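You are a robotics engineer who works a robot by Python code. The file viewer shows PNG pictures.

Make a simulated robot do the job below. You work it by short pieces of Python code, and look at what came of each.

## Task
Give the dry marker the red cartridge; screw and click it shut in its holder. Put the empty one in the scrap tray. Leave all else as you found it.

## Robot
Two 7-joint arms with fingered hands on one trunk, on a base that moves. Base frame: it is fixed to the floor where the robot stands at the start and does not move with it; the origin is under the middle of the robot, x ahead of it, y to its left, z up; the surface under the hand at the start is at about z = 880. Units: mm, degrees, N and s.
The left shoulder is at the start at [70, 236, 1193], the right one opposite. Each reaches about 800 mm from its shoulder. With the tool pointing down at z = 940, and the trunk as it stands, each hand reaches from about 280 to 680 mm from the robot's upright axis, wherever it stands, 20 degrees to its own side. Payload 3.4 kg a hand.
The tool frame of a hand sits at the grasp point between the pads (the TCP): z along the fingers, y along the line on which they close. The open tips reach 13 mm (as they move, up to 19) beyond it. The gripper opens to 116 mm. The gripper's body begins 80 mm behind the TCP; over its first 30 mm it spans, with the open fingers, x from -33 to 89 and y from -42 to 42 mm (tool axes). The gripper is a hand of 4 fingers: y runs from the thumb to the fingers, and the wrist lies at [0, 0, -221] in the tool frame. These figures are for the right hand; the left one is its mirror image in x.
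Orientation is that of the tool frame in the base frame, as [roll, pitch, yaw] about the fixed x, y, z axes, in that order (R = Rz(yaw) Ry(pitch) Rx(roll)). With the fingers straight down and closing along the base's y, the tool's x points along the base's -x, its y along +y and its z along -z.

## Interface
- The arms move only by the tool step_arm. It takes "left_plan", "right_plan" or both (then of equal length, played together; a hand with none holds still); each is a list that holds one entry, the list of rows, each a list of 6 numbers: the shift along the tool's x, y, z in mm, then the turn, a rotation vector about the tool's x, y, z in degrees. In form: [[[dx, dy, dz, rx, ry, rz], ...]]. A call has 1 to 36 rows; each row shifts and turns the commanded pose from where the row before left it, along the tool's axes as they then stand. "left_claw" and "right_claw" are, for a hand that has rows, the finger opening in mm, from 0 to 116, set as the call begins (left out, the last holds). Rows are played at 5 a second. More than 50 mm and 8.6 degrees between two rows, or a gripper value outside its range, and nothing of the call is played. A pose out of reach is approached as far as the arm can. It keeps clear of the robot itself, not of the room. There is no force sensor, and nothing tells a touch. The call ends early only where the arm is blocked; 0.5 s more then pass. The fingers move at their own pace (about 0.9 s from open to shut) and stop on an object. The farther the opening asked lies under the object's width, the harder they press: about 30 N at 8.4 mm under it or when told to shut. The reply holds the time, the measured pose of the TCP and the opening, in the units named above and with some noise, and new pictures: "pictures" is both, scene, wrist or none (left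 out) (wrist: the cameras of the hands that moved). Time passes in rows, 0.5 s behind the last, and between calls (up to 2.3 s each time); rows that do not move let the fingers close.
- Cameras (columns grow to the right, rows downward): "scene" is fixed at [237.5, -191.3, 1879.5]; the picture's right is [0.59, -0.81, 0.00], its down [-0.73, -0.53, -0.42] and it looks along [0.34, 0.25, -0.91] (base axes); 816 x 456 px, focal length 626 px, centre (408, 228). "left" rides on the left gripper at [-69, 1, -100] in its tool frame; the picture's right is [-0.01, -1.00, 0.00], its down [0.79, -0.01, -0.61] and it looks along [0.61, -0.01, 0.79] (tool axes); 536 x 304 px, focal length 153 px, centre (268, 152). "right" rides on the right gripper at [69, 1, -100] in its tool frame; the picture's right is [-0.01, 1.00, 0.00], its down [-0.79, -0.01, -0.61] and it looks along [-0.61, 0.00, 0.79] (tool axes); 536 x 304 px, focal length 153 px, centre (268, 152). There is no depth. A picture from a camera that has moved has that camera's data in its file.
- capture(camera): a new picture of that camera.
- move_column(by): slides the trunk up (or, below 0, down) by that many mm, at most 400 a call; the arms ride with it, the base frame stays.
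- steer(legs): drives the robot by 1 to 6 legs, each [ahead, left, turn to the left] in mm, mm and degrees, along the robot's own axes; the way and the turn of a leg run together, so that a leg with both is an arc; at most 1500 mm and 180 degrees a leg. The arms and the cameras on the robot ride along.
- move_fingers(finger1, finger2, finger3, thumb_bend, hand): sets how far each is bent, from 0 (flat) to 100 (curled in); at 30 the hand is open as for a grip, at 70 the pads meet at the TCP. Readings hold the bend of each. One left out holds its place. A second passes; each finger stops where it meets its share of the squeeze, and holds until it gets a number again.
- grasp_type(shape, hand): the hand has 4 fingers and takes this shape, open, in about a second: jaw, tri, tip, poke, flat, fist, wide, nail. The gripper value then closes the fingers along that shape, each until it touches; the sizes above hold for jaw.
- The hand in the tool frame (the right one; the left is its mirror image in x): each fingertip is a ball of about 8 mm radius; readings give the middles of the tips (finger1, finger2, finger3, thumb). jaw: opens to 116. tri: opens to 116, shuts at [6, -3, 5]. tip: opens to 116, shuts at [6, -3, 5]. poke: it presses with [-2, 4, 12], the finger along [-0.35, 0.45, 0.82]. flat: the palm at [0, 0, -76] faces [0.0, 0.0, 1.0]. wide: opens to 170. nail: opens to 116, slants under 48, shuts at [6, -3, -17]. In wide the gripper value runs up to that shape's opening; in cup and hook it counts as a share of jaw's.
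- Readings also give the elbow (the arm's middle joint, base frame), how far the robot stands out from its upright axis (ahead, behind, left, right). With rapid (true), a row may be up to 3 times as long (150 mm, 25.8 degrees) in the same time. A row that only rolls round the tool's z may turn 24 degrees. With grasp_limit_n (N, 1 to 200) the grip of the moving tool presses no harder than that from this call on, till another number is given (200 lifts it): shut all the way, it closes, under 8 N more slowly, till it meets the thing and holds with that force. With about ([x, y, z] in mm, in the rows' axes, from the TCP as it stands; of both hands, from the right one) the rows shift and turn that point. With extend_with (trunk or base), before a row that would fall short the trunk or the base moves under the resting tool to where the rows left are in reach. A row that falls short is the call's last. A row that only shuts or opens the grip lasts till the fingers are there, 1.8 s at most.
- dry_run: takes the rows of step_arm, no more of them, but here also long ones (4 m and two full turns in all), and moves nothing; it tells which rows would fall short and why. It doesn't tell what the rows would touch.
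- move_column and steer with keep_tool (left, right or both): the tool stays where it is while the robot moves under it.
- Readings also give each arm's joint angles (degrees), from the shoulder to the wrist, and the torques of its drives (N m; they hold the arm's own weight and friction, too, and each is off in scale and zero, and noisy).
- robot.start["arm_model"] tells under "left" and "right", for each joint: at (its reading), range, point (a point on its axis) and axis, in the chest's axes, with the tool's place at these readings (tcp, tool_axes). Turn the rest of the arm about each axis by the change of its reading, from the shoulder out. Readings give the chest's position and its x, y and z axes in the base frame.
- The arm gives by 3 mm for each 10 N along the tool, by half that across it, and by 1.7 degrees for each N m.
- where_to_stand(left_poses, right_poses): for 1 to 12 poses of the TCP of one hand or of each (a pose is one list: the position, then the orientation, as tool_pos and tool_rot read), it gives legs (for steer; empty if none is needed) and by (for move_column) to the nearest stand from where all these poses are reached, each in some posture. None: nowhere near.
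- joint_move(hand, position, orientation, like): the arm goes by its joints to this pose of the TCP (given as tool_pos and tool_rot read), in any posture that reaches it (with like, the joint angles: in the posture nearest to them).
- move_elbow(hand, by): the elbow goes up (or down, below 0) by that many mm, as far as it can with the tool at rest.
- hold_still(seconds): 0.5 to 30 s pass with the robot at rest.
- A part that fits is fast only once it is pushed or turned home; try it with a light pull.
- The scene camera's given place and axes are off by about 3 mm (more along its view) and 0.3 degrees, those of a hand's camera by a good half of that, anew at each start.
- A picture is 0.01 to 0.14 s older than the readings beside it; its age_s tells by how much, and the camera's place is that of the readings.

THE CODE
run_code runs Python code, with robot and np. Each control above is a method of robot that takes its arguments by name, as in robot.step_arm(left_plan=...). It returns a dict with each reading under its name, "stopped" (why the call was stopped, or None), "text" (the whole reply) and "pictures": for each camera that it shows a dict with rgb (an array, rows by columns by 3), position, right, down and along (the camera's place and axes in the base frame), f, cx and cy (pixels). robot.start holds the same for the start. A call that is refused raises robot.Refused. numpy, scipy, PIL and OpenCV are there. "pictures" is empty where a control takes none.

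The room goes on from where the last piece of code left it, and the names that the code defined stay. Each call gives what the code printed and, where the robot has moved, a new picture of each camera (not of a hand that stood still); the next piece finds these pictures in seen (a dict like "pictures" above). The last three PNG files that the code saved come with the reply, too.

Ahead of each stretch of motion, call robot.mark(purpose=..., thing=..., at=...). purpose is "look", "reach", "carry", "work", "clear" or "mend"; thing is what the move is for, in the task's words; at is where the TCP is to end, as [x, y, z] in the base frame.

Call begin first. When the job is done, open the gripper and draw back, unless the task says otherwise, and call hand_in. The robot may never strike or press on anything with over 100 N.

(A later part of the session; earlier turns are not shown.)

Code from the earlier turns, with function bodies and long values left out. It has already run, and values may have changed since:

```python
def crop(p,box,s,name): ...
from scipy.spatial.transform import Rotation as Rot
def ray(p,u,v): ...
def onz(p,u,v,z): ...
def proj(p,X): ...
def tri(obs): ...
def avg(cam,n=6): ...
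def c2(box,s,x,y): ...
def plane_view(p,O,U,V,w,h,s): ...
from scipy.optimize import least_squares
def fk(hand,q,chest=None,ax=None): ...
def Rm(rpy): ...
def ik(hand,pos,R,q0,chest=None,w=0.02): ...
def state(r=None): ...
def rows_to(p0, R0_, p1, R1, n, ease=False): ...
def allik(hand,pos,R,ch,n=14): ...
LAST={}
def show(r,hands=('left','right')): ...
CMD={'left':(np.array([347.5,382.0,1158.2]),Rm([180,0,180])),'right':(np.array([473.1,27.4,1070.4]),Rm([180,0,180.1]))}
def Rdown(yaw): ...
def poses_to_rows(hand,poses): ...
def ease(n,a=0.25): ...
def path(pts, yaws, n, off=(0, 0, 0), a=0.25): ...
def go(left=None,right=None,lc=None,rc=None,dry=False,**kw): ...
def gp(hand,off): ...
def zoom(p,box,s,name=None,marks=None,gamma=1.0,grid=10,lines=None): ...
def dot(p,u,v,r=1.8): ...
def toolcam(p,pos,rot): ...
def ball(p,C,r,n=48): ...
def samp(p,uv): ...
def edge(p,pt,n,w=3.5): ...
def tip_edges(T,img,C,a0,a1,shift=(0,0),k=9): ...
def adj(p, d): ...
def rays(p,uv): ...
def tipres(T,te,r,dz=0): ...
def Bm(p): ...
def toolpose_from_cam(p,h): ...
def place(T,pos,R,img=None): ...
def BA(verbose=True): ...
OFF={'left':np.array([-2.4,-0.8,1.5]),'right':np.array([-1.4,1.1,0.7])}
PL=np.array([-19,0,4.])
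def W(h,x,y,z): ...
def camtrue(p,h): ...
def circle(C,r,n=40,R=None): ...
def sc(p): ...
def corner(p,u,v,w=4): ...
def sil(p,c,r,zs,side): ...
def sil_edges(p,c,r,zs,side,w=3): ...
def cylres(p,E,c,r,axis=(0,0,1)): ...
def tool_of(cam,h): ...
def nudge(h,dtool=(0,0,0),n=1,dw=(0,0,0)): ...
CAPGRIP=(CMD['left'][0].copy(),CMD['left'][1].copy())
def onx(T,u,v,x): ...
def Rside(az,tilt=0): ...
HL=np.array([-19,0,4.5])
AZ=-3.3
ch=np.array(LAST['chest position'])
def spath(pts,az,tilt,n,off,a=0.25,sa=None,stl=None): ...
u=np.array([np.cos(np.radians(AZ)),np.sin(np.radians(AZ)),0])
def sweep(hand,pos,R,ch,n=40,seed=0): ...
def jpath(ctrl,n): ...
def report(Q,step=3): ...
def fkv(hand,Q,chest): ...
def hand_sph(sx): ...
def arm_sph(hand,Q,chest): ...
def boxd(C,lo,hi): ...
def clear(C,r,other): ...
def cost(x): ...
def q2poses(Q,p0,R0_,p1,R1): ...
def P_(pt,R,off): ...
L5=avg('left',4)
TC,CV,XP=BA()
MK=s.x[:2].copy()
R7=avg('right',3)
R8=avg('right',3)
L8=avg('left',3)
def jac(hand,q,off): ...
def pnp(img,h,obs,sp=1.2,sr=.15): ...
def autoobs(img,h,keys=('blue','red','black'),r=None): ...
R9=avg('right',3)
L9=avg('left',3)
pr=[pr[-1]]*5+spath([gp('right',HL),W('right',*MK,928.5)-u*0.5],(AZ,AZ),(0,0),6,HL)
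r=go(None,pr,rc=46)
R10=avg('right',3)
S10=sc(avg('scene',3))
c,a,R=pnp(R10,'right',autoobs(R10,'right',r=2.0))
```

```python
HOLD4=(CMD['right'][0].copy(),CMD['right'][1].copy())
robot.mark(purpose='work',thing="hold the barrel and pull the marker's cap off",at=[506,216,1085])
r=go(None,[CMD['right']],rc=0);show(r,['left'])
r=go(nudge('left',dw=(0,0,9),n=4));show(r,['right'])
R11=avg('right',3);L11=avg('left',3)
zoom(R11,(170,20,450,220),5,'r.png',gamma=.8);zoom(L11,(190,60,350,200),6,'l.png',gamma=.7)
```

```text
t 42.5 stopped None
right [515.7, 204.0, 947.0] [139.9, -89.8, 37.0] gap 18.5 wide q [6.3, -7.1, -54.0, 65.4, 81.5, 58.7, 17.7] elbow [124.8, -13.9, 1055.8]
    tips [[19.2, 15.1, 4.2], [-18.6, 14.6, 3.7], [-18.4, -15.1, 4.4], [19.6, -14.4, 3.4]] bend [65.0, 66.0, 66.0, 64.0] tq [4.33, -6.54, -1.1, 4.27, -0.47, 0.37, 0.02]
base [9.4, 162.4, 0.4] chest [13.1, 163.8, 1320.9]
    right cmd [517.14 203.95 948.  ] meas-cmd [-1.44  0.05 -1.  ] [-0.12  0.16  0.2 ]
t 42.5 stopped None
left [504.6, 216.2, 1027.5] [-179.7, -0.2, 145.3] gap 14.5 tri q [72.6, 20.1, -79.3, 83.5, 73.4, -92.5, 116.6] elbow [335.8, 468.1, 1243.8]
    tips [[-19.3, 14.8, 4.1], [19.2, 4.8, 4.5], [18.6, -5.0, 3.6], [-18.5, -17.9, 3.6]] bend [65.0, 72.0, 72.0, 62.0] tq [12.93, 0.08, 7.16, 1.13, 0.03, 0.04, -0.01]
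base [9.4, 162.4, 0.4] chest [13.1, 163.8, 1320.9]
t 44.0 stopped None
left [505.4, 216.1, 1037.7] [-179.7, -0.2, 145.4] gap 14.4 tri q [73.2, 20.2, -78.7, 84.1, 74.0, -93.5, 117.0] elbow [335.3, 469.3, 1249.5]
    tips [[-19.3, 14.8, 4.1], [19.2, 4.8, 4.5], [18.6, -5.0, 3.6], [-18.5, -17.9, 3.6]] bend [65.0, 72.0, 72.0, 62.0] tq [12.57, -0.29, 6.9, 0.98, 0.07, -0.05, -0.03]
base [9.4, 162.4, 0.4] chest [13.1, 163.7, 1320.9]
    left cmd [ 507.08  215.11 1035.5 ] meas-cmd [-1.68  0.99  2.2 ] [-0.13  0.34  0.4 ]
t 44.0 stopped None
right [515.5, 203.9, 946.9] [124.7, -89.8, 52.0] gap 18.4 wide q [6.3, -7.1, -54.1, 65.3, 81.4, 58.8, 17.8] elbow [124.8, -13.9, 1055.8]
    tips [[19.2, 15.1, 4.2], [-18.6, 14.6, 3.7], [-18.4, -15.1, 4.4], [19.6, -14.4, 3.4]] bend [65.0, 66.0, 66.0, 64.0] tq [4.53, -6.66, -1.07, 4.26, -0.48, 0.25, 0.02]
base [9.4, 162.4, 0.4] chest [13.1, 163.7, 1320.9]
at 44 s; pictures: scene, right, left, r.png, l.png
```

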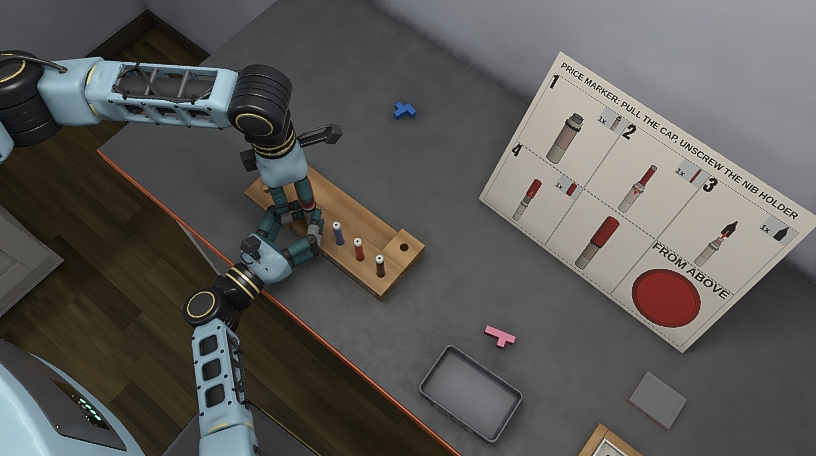

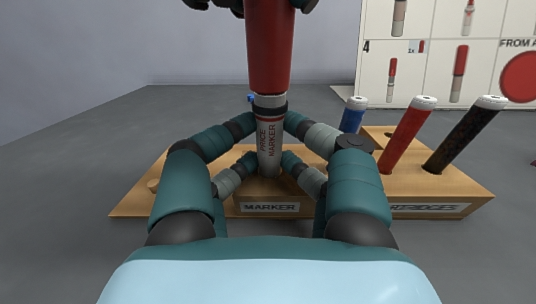

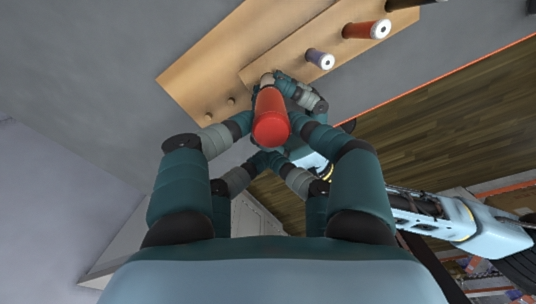

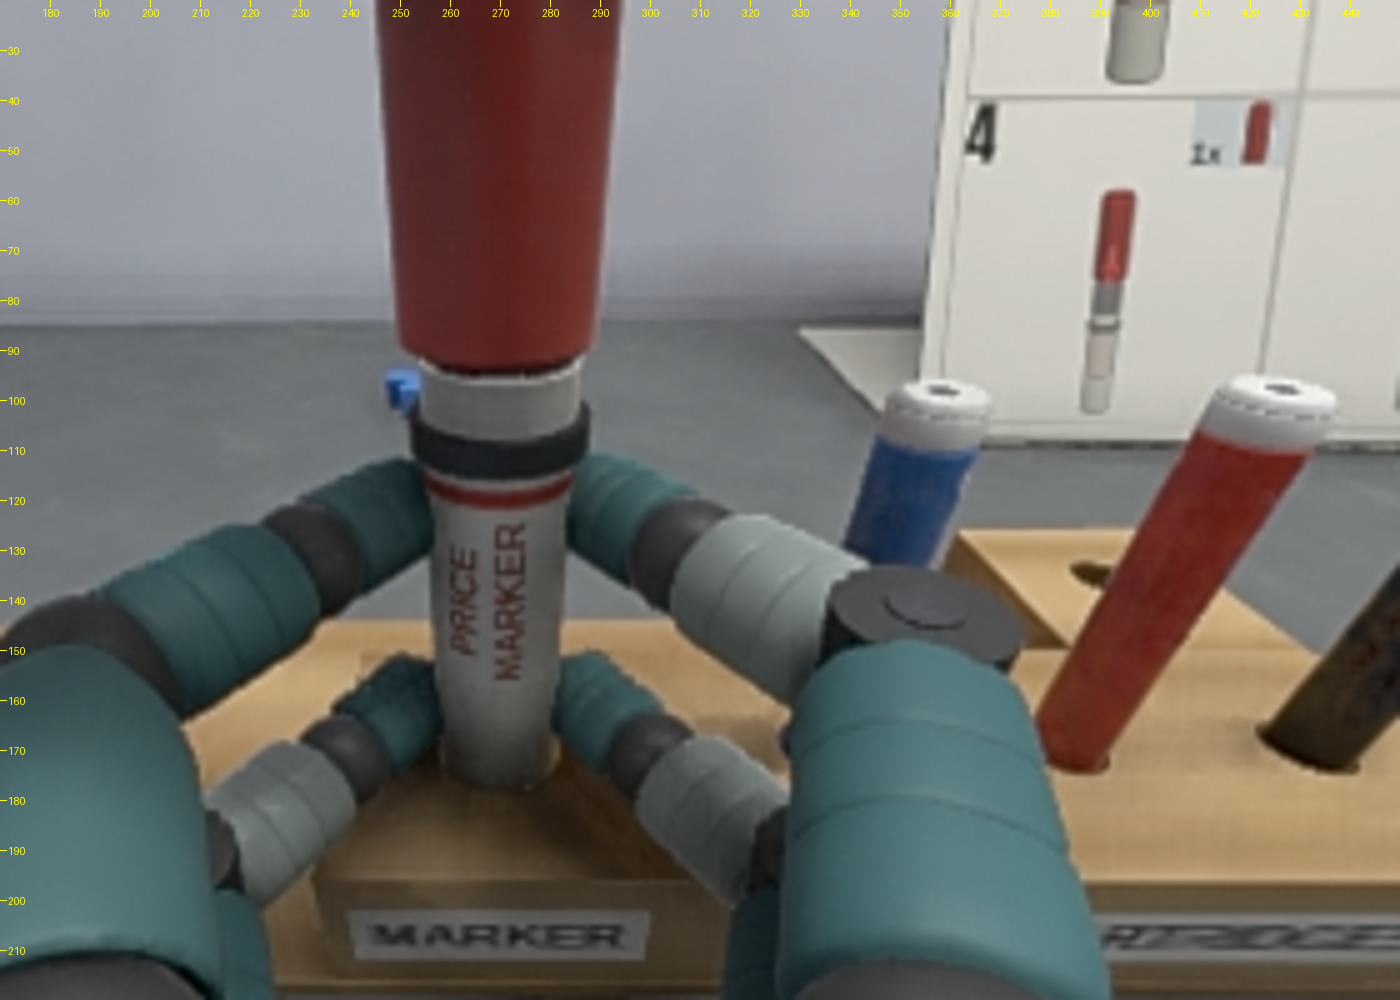

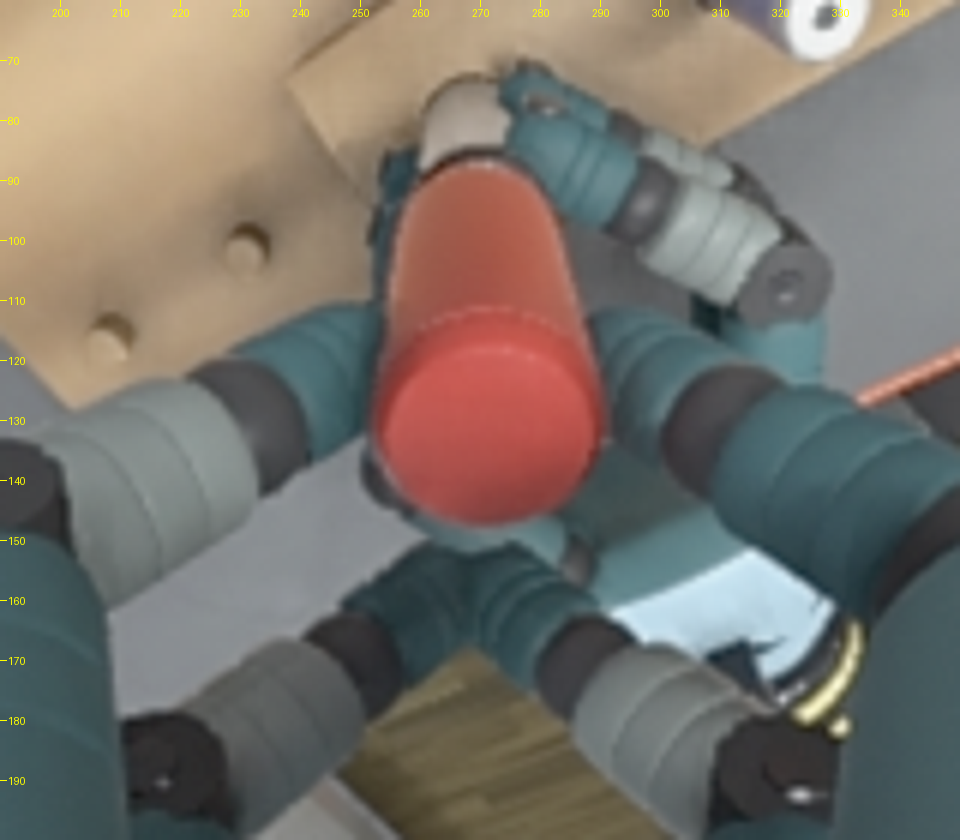

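```python
cR,aR,RR=pnp(R11,'right',autoobs(R11,'right',r=2.0))
for n,v,rad in(('ring bottom',115.8,12),('ring top',107.8,12),('neck top',95.0,11),('cap bottom',93.6,12.4)): print(n,onx(cR,270,v,MK[0]-rad))
cL,aL,RL=pnp(L11,'left',autoobs(L11,'left',('blue','red')));print(aL,aL-CMD['left'][0])
OFF['left']=np.array([-1.6,0.8,1.2])
PEG2=XP['peg2'][:2]
g=gp('left',PL)
pl=path([g,g+[0,0,52]],(145,145),6,PL)[:-1]
pts=[g+[0,0,47],g+[1,15,58],g+[4,65,50],W('left',*PEG2,1010),W('left',*PEG2,950)]
pl2=path(pts,(145,10),22,PL,a=.15)
go(pl+pl2,dry=True)
for p,R in (pl+pl2)[::2]: print((p+R@PL).round(0),end=' ')
```

```text
pnp [ 1.11 -0.12  1.68  0.11  0.   -0.02] {'blue': [0.1, -0.2], 'red': [-0.1, -0.2], 'black': [0.0, 0.3]}
ring bottom [508.23 205.38 978.83]
ring top [508.23 205.35 984.14]
neck top [509.23 205.25 991.64]
cap bottom [507.83 205.33 992.87]
pnp [ 0.49  0.17 -0.64  0.02 -0.01  0.01] {'blue': [0.0, -0.1], 'red': [-0.1, 0.0]}
[ 505.2   216.21 1037.01] [-1.88  1.11  1.51]
left_plan 27 max step 13.5 6.9
every row is in reach
left fingertips at the last pose, as now bent (base frame): [[529.0, 308.0, 949.0], [564.0, 324.0, 949.0], [563.0, 334.0, 949.0], [524.0, 341.0, 949.0]]
[ 523.  204. 1037.] [ 523.  204. 1058.] [ 523.  204. 1078.] [ 523.  213. 1087.] [ 524.  231. 1089.] [ 526.  255. 1085.] [ 527.  274. 1079.] [ 527.  293. 1066.] [ 528.  309. 1046.] [ 528.  320. 1024.] [ 528.  323. 1003.] [528. 323. 981.] [528. 323. 960.] [528. 323. 949.]
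at 44 s; pictures: scene
```

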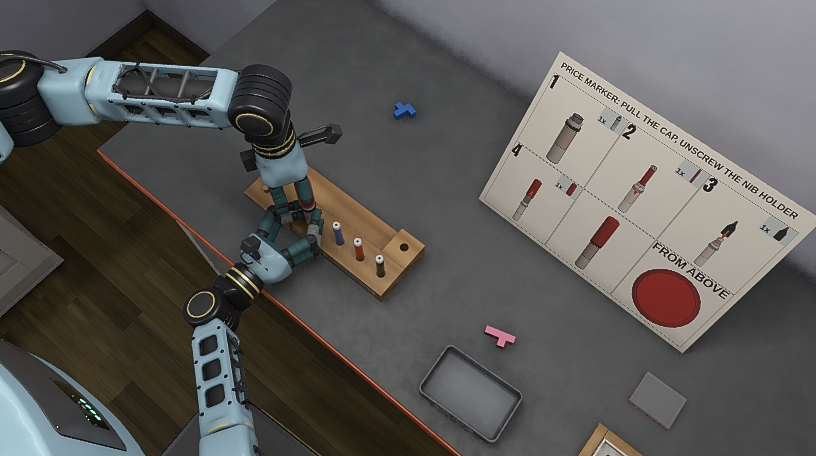

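```python
print(aR,aR-CMD['right'][0])
robot.mark(purpose='carry',thing="the marker's cap, onto the outer peg",at=[545,327,934])
pl=path([g,g+[0,0,56]],(145,145),6,PL)[:-1]
pts=[pl[-1][0]+pl[-1][1]@PL,g+[1,15,62],g+[4,65,52],W('left',*PEG2,1010),W('left',*PEG2,950)]
pl2=path(pts,(145,10),21,PL,a=.15)
r=go(pl+pl2)
R12=avg('right',3);L12=avg('left',3);S12=sc(avg('scene',3))
zoom(R12,(40,10,400,220),4,'r.png',gamma=.8);zoom(L12,(170,30,400,200),6,'l.png',gamma=.8);zoom(S12,(220,130,360,260),8,'s.png',gamma=.7)
```

```text
[516.26 205.71 950.37] [-0.88  1.76  2.37]
t 49.9 stopped None
left [544.4, 326.6, 955.5] [-179.8, -0.1, 10.2] gap 14.4 tri q [71.2, 31.0, -87.7, 75.9, 75.6, -79.0, -34.0] elbow [314.1, 515.8, 1240.3]
    tips [[-19.3, 14.8, 4.1], [19.2, 4.8, 4.5], [18.6, -5.0, 3.6], [-20.6, -18.2, 4.6]] bend [65.0, 72.0, 72.0, 62.0] tq [12.22, 1.38, 6.4, 1.0, 0.12, -0.13, -0.03]
base [9.4, 162.4, 0.4] chest [13.2, 164.2, 1320.7]
    left cmd [546.52 326.03 952.8 ] meas-cmd [-2.12  0.57  2.7 ] [ 0.21 -0.06  0.2 ]
at 50 s; pictures: scene, right, left, r.png, l.png, s.png
```

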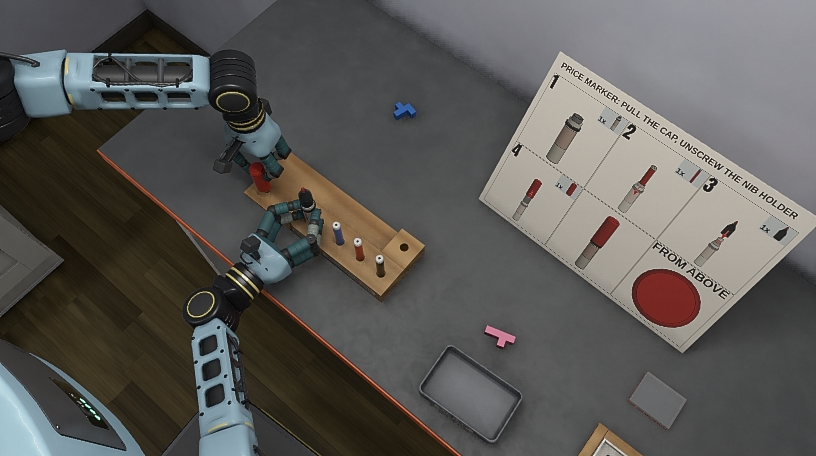

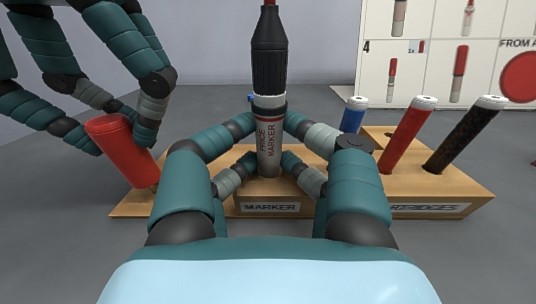

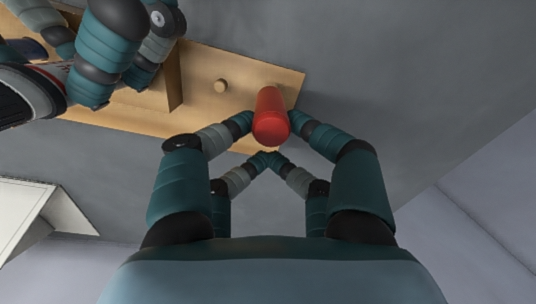

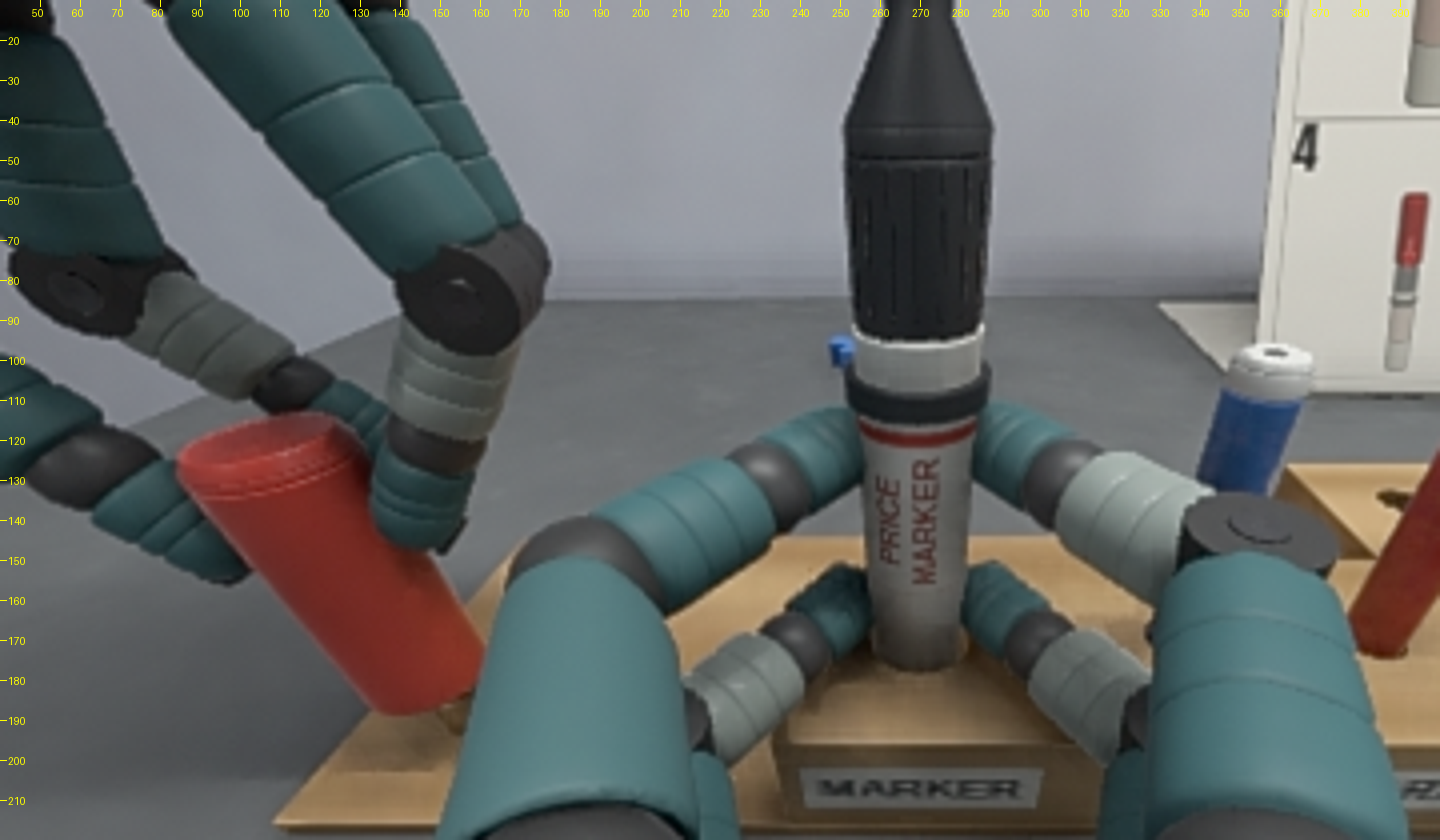

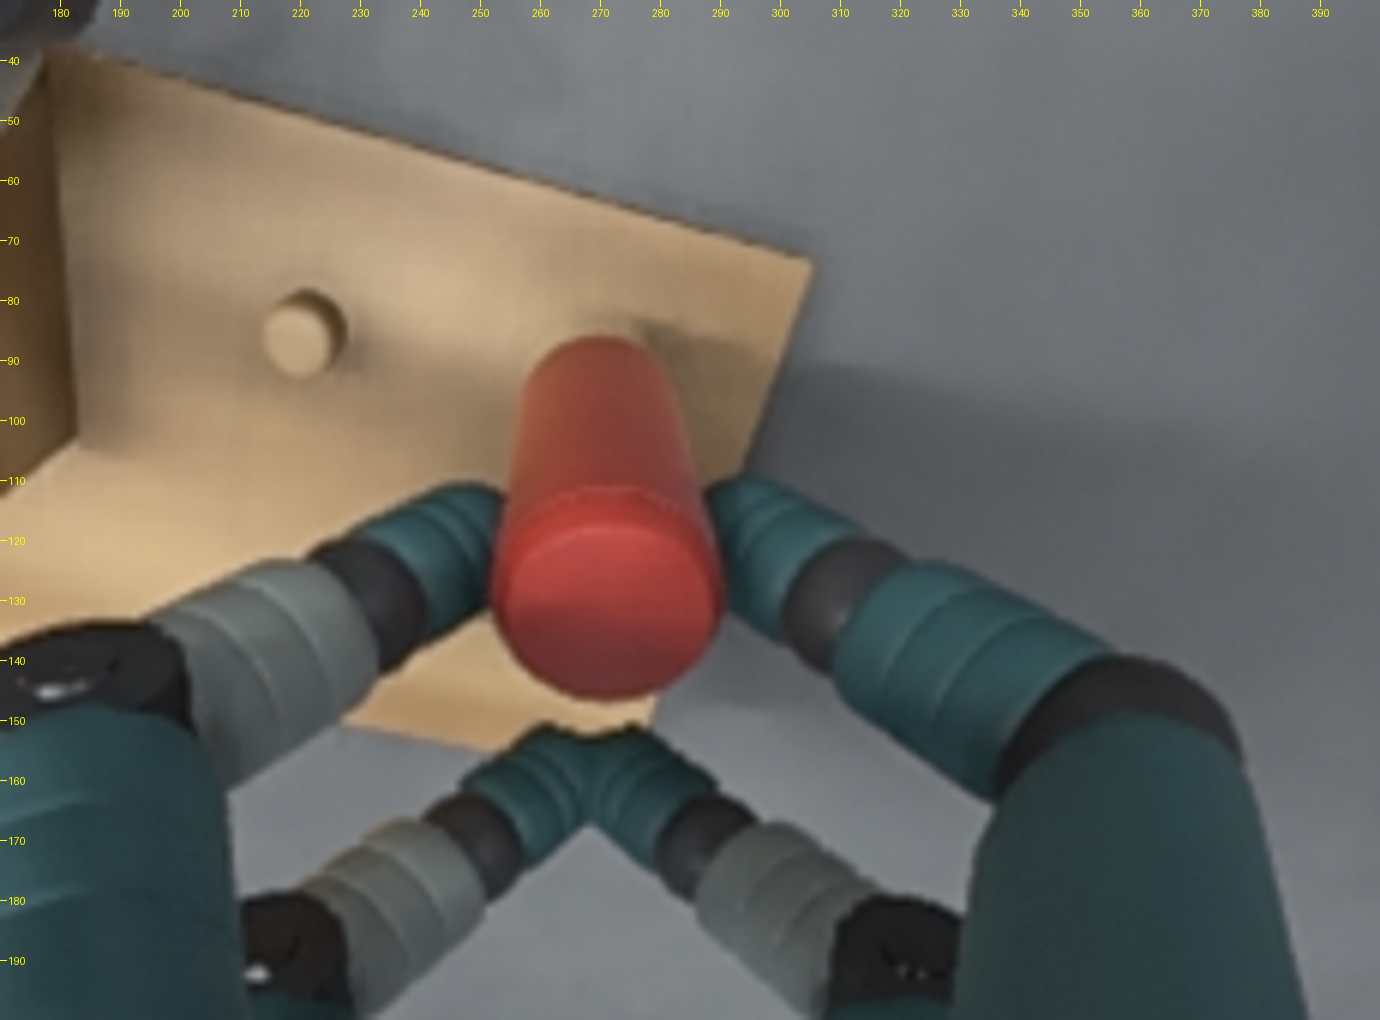

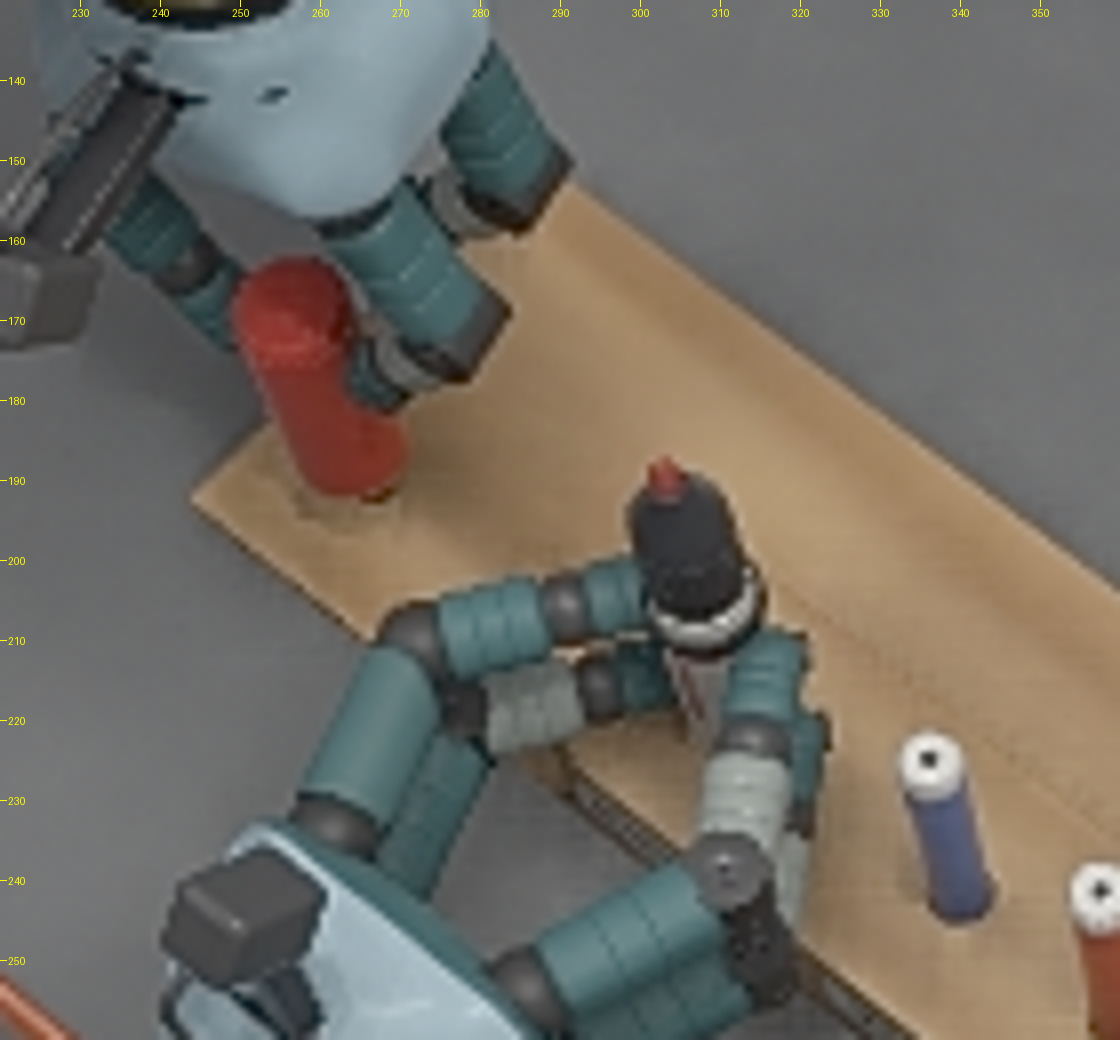

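```python
o=autoobs(R12,'right',r=2.0);print(o)
o={'blue':dot(R12,359,98,2.2),'red':dot(R12,426,97.6,2.4),'black':dot(R12,492,97.2,2.6),'stepFL':(232.6,196.0),'cFL':(108.0,215.8),'FR':(494,196)}
cR,aR,RR=pnp(R12,'right',o);print(aR,aR-CMD['right'][0])
cL,aL,RL=pnp(L12,'left',{'cFL':(305.6,72.8),'peg1':(219.6,86.7)});print(aL,aL-CMD['left'][0])
def prof(c,v,rad,ax=None): 
    ax=MK if ax is None else ax
    return onx(c,270,v,ax[0]-rad)[2]
for n,v,rad in(('ring bottom',115.8,12),('ring top',107.8,12),('neck top',95.0,11),('rib top',49.5,9.7),('shoulder',42.3,9.7)): print(n,prof(cR,v,rad))
for n,uv in(('cone top',(270,6.5)),):print(n,onx(cR,*uv,MK[0]-4))
def fit_cyl(views,c0,r0,zs,z0,tilt=True,w=3):
    D=[]
    for p,zz,sides in views:
        for s_ in sides: D.append((p,sil_edges(p,c0,r0,zs if zz is None else zz,s_,w)))
    def f(x):
        ax=np.array([x[3],x[4],1.]) if tilt else np.array([0,0,1.])
        return np.r_[np.concatenate([cylres(p,E,[x[0],x[1],z0],x[2],ax) for p,E in D])/.3,x[3:5]/.03]
    s=least_squares(f,[*c0[:2],r0,0,0],loss='soft_l1');return s.x,D,np.std(s.fun)*.3
x,D,sd=fit_cyl([(cR,None,(-1,1)),(S12,np.linspace(1000,1012,8),(-1,1))],MK,9.7,np.linspace(991,1010,10),1000,tilt=False);print('nib holder',x,sd)
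x,D2,sd=fit_cyl([(cR,np.linspace(912,935,8),(-1,1)),(S12,np.linspace(912,930,8),(-1,1)),(cL,np.linspace(912,935,8),(-1,1))],PEG2,12.4,None,905,tilt=False);print('cap',x,sd)
zoom(cR,(60,0,400,230),4,'r.png',gamma=.8,lines=[proj(cR,circle([*x[:2],z],12.4,60)) for z in(906,)]+[E for p,E in D+D2 if p is cR],marks=[proj(cR,XP[k]) for k in XP])
zoom(S12,(220,130,360,260),8,'s.png',gamma=.7,lines=[proj(S12,circle([*x[:2],906],12.4,40))]+[E for p,E in D+D2 if p is S12])
```

```text
{'blue': (np.float64(357.19), np.float64(103.98)), 'red': (np.float64(423.93), np.float64(103.25)), 'black': (np.float64(490.11), np.float64(101.7))}
pnp [ 0.91 -0.54 -2.54 -0.17  0.46 -0.14] {'blue': [0.3, -0.2], 'red': [-0.9, -0.3], 'black': [-0.2, 0.1], 'stepFL': [0.0, -0.1], 'cFL': [0.2, 0.2], 'FR': [0.3, 0.5]}
[516.1  205.57 946.21] [-1.04  1.62 -1.79]
pnp [-0.8  -0.65  0.6   0.03  0.01 -0.17] {'cFL': [0.1, 0.4], 'peg1': [-0.2, -0.4]}
[544.26 326.23 953.6 ] [-2.26  0.2   0.8 ]
ring bottom 974.7505524148226
ring top 980.0739485198374
neck top 987.576652619656
rib top 1010.0941465627207
shoulder 1013.097162756726
cone top [ 516.23  204.91 1026.72]
nib holder [518.41 205.09  10.32   0.     0.  ] 0.22327725301045295
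cap [525.49 324.6   12.77   0.     0.  ] 0.9763768831816676
at 50 s; pictures: r.png, s.png
```

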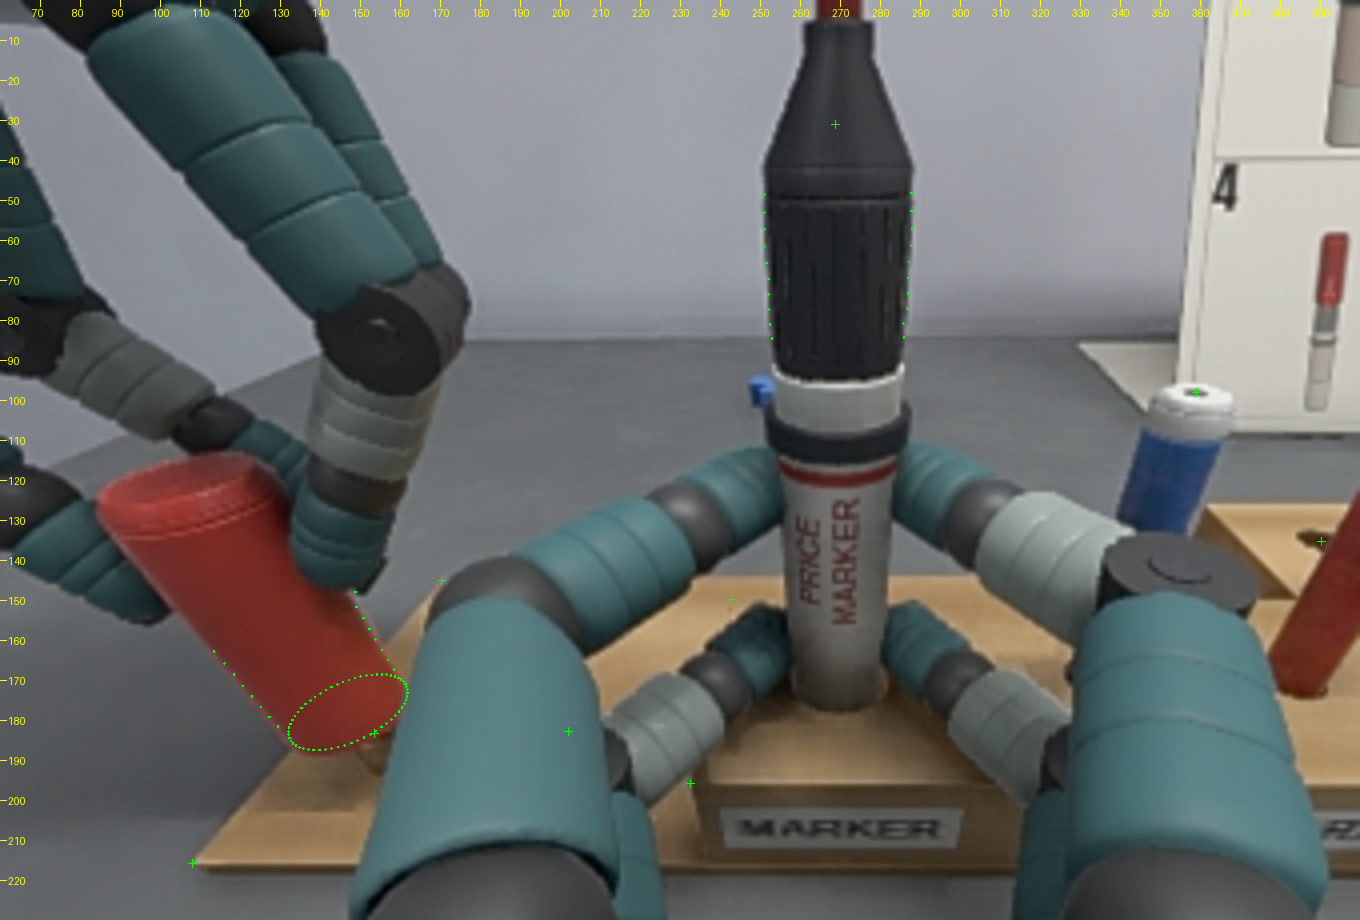

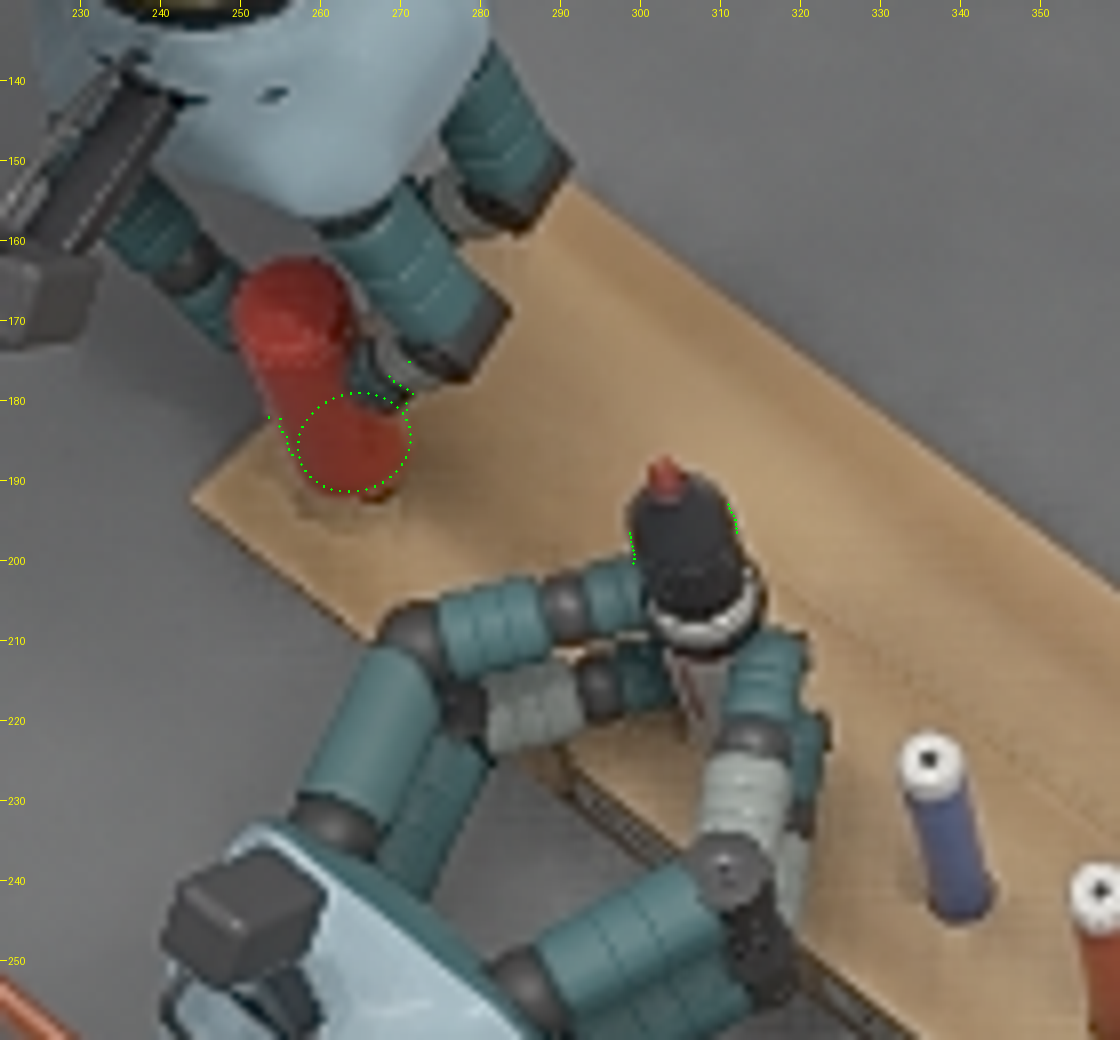

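```python
p0,R_=CMD['left'];pl=[(p0+np.array([0.5,-0.7,-21.0])*s,R_) for s in ease(5)]
r=go(pl)
CAPPARK=(CMD['left'][0].copy(),CMD['left'][1].copy())
robot.mark(purpose='clear',thing="the marker's cap on its peg",at=[545,326,934])
r=go([CMD['left']],lc=42)
R13=avg('right',3);L13=avg('left',3);S13=sc(avg('scene',3))
zoom(R13,(40,90,240,230),6,'r.png',gamma=.8);zoom(L13,(170,30,400,200),5,'l.png',gamma=.8)
```

```text
t 51.6 stopped None
left [544.8, 327.1, 932.9] [-179.8, -0.1, 10.2] gap 14.4 tri q [69.3, 29.7, -88.1, 73.3, 74.6, -76.9, -34.9] elbow [315.8, 512.0, 1231.9]
    tips [[-19.3, 14.8, 4.1], [19.2, 4.8, 4.5], [18.6, -5.0, 3.6], [-18.6, -18.2, 3.5]] bend [65.0, 72.0, 72.0, 62.0] tq [11.88, 0.67, 6.06, 0.37, 0.12, -0.19, -0.08]
base [9.4, 162.4, 0.4] chest [13.0, 164.0, 1320.8]
    left cmd [547.02 325.33 931.8 ] meas-cmd [-2.22  1.77  1.1 ] [ 0.21 -0.06  0.2 ]
t 53.0 stopped None
left [544.6, 325.5, 933.3] [-179.8, -0.1, 10.2] gap 41.7 tri q [69.2, 29.8, -88.1, 73.3, 74.6, -76.8, -34.9] elbow [313.3, 511.9, 1232.1]
    tips [[-19.3, 28.9, 3.9], [19.3, 28.3, 4.3], [18.4, -28.9, 4.5], [-19.3, -29.3, 5.0]] bend [56.0, 56.0, 56.0, 56.0] tq [12.75, 0.87, 6.31, 0.74, 0.15, -0.1, -0.02]
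base [9.4, 162.4, 0.4] chest [13.2, 164.2, 1320.7]
    left cmd [547.02 325.33 931.8 ] meas-cmd [-2.42  0.17  1.5 ] [ 0.21 -0.06  0.2 ]
at 53 s; pictures: scene, left, r.png, l.png
```

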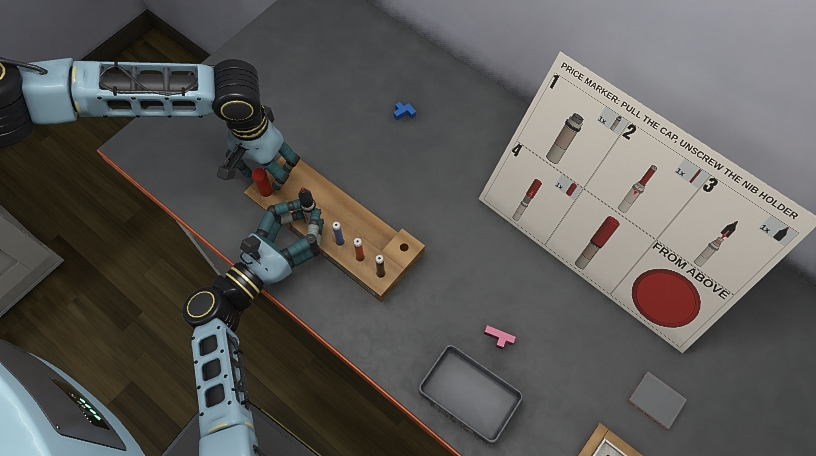

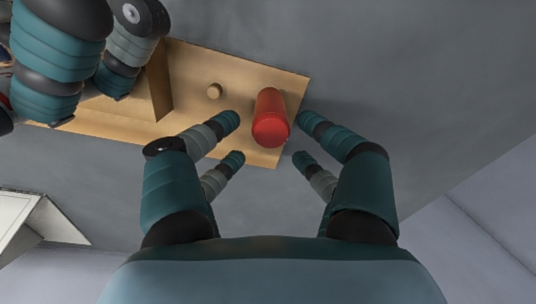

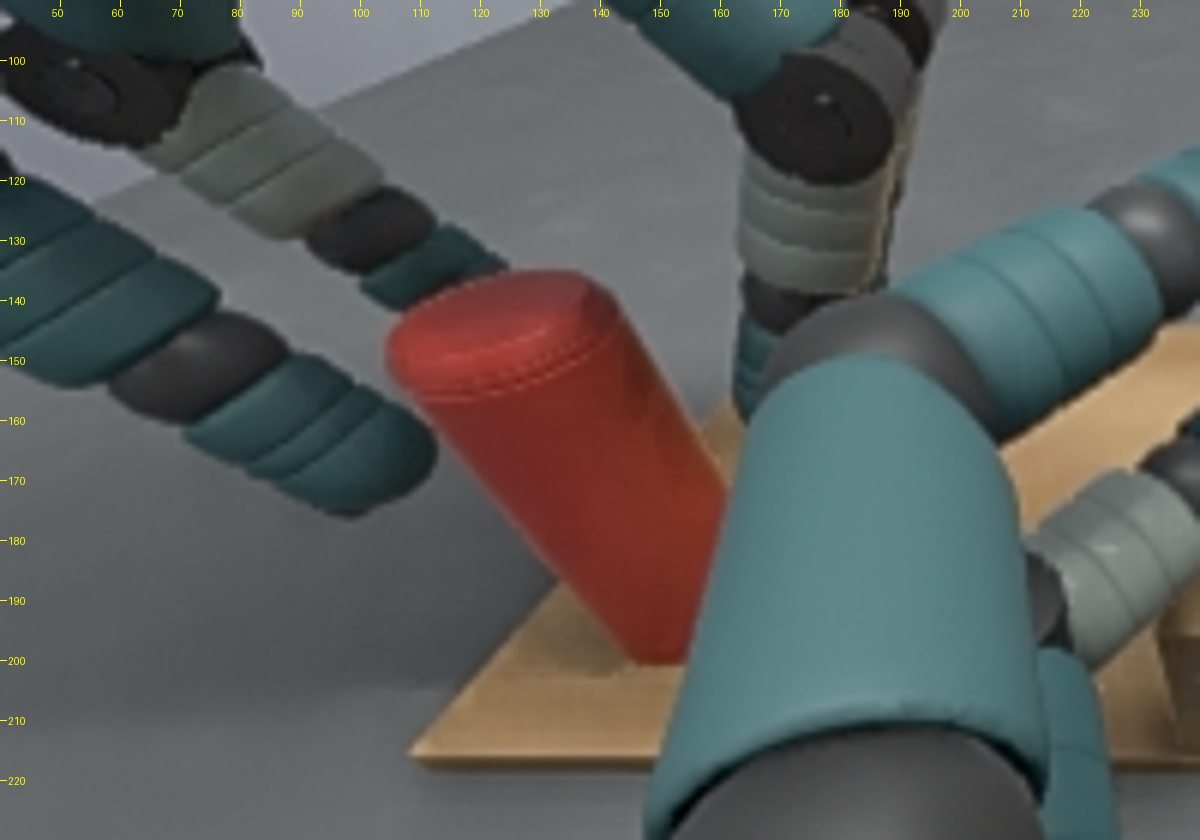

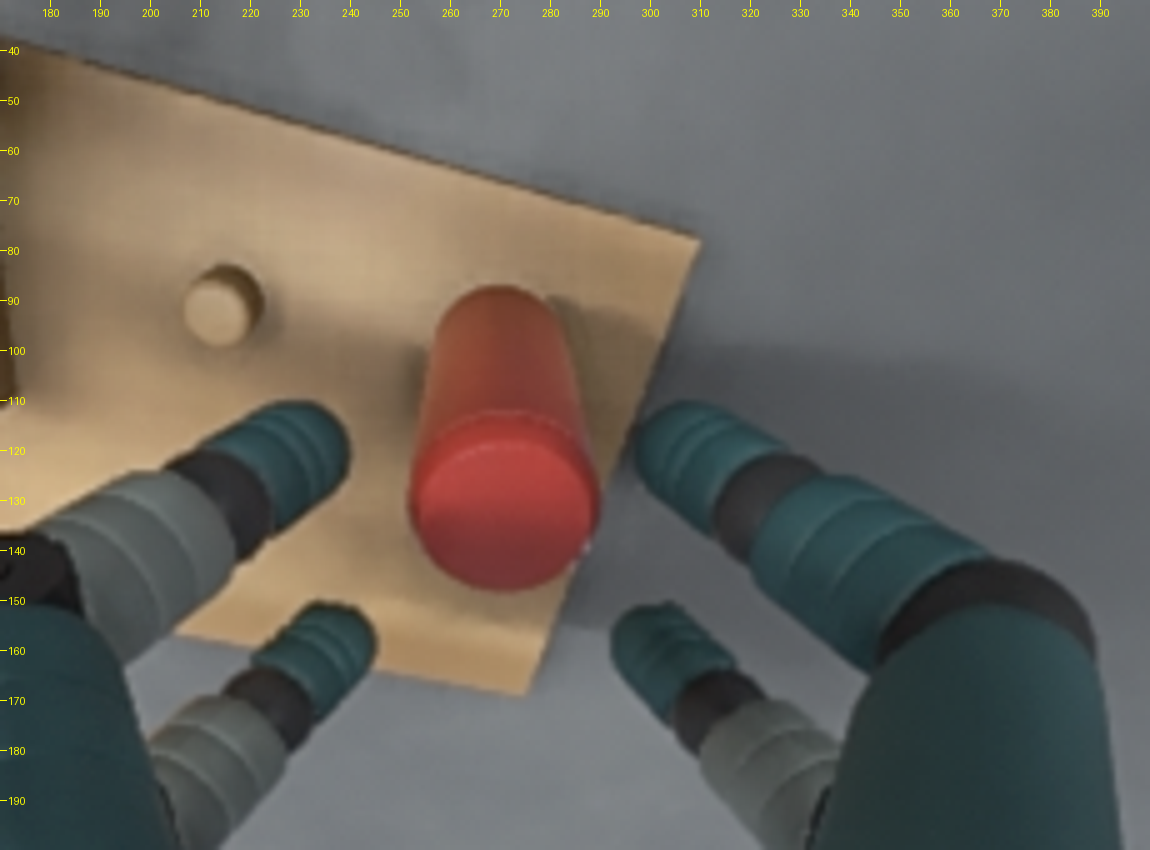

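```python
def hs(o,sx):
    t=o/2+8;s=(t-5)/28.;S=[]
    dj=np.array([14.5+22.5*s,-7-5*min(s,1.2)]);kn=np.array([35+14*s,-36-10*min(s,1.2)]);bs_=np.array([31,-78])
    for x in(-19,19):
        for g_ in(-1,1):
            for (y,z),r_ in[((t,4.5),9.5),(dj,10),((dj+kn)/2,10.5),(kn,13),((kn+bs_)/2,12)]: S.append([x,g_*y,z,r_])
    for x in(-14,14):
        for y in(-22,0,22):
            for z in(-97,-112): S.append([x,y,z,23])
    S+=[[sx*77,0,-107,19],[sx*52,0,-120,15],[-sx*40,0,-150,22],[0,0,-150,42],[0,0,-180,42],[0,0,-221,56]]
    return np.array(S,float)
def world_sph(hand,p,R,o,q=None):
    S=hs(o,1 if hand=='right' else -1);C=p+S[:,:3]@R.T;r_=S[:,3]
    if q is not None:
        pts=fk(hand,q,ch)[2];ex=[pts[3]+(pts[5]-pts[3])*s for s in np.linspace(0,.8,6)]+[pts[1]+(pts[3]-pts[1])*s for s in(.4,.7)]
        C=np.vstack([C,ex]);r_=np.r_[r_,[62,52,50,48,46,46,55,55]]
    return C,r_
def cyld(C,c,rad,z0,z1):
    return np.hypot(np.maximum(0,np.linalg.norm(C[:,:2]-np.array(c[:2]),axis=1)-rad),np.maximum(0,np.maximum(z0-C[:,2],C[:,2]-z1)))
HA=np.radians(-3.5);HR=np.array([[np.cos(HA),-np.sin(HA),0],[np.sin(HA),np.cos(HA),0],[0,0,1]])
def hboxd(C,lo_,hi_): return boxd((C-[*MK,0])@HR,lo_,hi_)
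OBJ={'blue':lambda C:cyld(C,XP['blue'],6.5,885,982),'red':lambda C:cyld(C,XP['red'],6.5,885,982),'black':lambda C:cyld(C,XP['black'],6.5,885,982),
 'cap':lambda C:cyld(C,PEG2,12.5,885,945),'marker':lambda C:np.minimum(cyld(C,MK,12,885,1014),cyld(C,MK,4,1000,1038)),
 'block':lambda C:np.minimum(hboxd(C,[-30,-175,870],[30,30,915]),hboxd(C,[30,-175,870],[85,-125,915])),'plate':lambda C:hboxd(C,[-30,-175,870],[85,150,884.5]),'table':lambda C:boxd(C,[355,-900,840],[1200,650,879])}
def check(poses,o,skip=(),q0=None,arm=True,verbose=True,extra=None):
    Hc,Hr=world_sph('right',CMD['right'][0]+OFF['right'],CMD['right'][1],14,np.array(LAST['right_joint angles']))
    q=np.array(LAST['left_joint angles']) if q0 is None else q0;res={}
    for i,(p,R) in enumerate(poses):
        p=p+OFF['left']
        if arm:
            q,e=ik('left',p,R,q,ch);res.setdefault('ik_err',[]).append(-e)
        C,r_=world_sph('left',p,R,o,q if arm else None)
        if extra is not None: C=np.vstack([C,p+extra[:,:3]@R.T]);r_=np.r_[r_,extra[:,3]]
        res.setdefault('H',[]).append((np.linalg.norm(C[:,None]-Hc[None],axis=-1)-r_[:,None]-Hr[None]).min())
        for k,f in OBJ.items():
            if k not in skip: res.setdefault(k,[]).append((f(C)-r_).min())
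    if verbose: print({k:(round(float(np.min(v)),1),int(np.argmin(v))) for k,v in res.items()},'q end',q.round(0))
    return res,q
OFF['left']=np.array([-2.0,0.7,1.2])
NH=np.array([518.8,205.1])
g=gp('left',PL)
pl=path([g,g+[0,0,30]],(10,10),3,PL)[:-1]
pl+=path([pl[-1][0]+pl[-1][1]@PL,g+[0,-8,75],W('left',523,280,1052),W('left',519.5,222,1060),W('left',*NH,1040),W('left',*NH,1012)],(10,-130),20,PL,a=.12)
pl+=path([W('left',*NH,1012),W('left',*NH,1001)],(-130,-130),2,PL)
check(pl,42);go(pl,dry=True)
end=pl[-1][0]+pl[-1][1]@PL
tw=[(end-Rdown(y)@PL,Rdown(y)) for y in np.arange(-130,200,15)]
check(tw,14,skip=('marker',));check(tw,34,skip=('marker',),arm=False);
```

```text
{'ik_err': (-0.0, 17), 'H': (16.6, 23), 'blue': (10.0, 23), 'red': (44.6, 23), 'black': (88.0, 23), 'cap': (6.2, 0), 'marker': (6.3, 21), 'block': (54.3, 0), 'plate': (43.5, 0), 'table': (49.0, 0)} q end [  79.   16.  -92.   79.   80.  -83. -157.]
left_plan 24 max step 15.4 7.7
every row is in reach
left fingertips at the last pose, as now bent (base frame): [[497.0, 223.0, 1001.0], [473.0, 193.0, 1001.0], [517.0, 156.0, 1001.0], [542.0, 186.0, 1000.0]]
{'ik_err': (-0.0, 0), 'H': (14.0, 1), 'blue': (13.1, 4), 'red': (51.2, 1), 'black': (94.7, 0), 'cap': (76.2, 13), 'block': (76.0, 0), 'plate': (106.5, 0), 'table': (112.0, 0)} q end [ 63.  17. -71.  82.  63. -96. 155.]
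{'H': (14.1, 21), 'blue': (11.0, 5), 'red': (47.0, 0), 'black': (90.4, 0), 'cap': (72.8, 12), 'block': (76.0, 0), 'plate': (106.5, 0), 'table': (112.0, 0)} q end [ 69.  30. -88.  73.  75. -77. -35.]
at 53 s; pictures: scene
```

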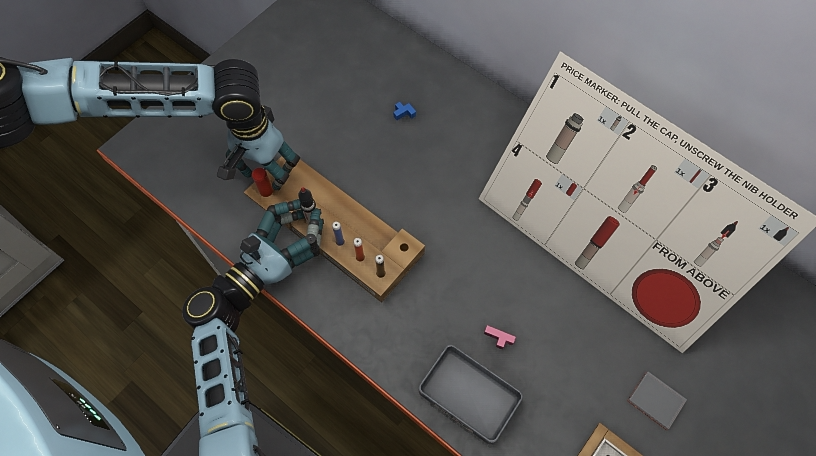

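```python
robot.mark(purpose='reach',thing="the nib holder",at=[507,191,1005])
r=go(pl,lc=40)
R14=avg('right',3);L14=avg('left',3);S14=sc(avg('scene',3))
cL,aL,RL=camtrue(L14,'left')
zoom(R14,(140,0,400,180),5,'r.png',gamma=.7);zoom(L14,(130,0,400,200),5,'l.png',gamma=.7,marks=[proj(cL,XP[k]) for k in XP]);zoom(S14,(260,150,360,250),9,'s.png',gamma=.7)
```

```text
t 58.3 stopped None
left [507.4, 189.3, 1005.6] [179.8, -0.2, -129.7] gap 40.0 tri q [78.3, 15.1, -91.2, 77.7, 79.9, -83.6, -156.6] elbow [344.8, 446.2, 1268.0]
    tips [[-19.0, 28.1, 3.9], [18.8, 28.2, 5.1], [18.5, -28.3, 3.4], [-19.0, -27.6, 5.5]] bend [56.0, 57.0, 56.0, 56.0] tq [12.18, 0.39, 6.81, 0.6, 0.03, -0.05, -0.01]
base [9.4, 162.4, 0.4] chest [12.2, 163.8, 1322.2]
    left cmd [ 508.59  189.85 1003.8 ] meas-cmd [-1.19 -0.55  1.8 ] [-0.03  0.28  0.3 ]
at 58 s; pictures: scene, left, r.png, l.png, s.png
```

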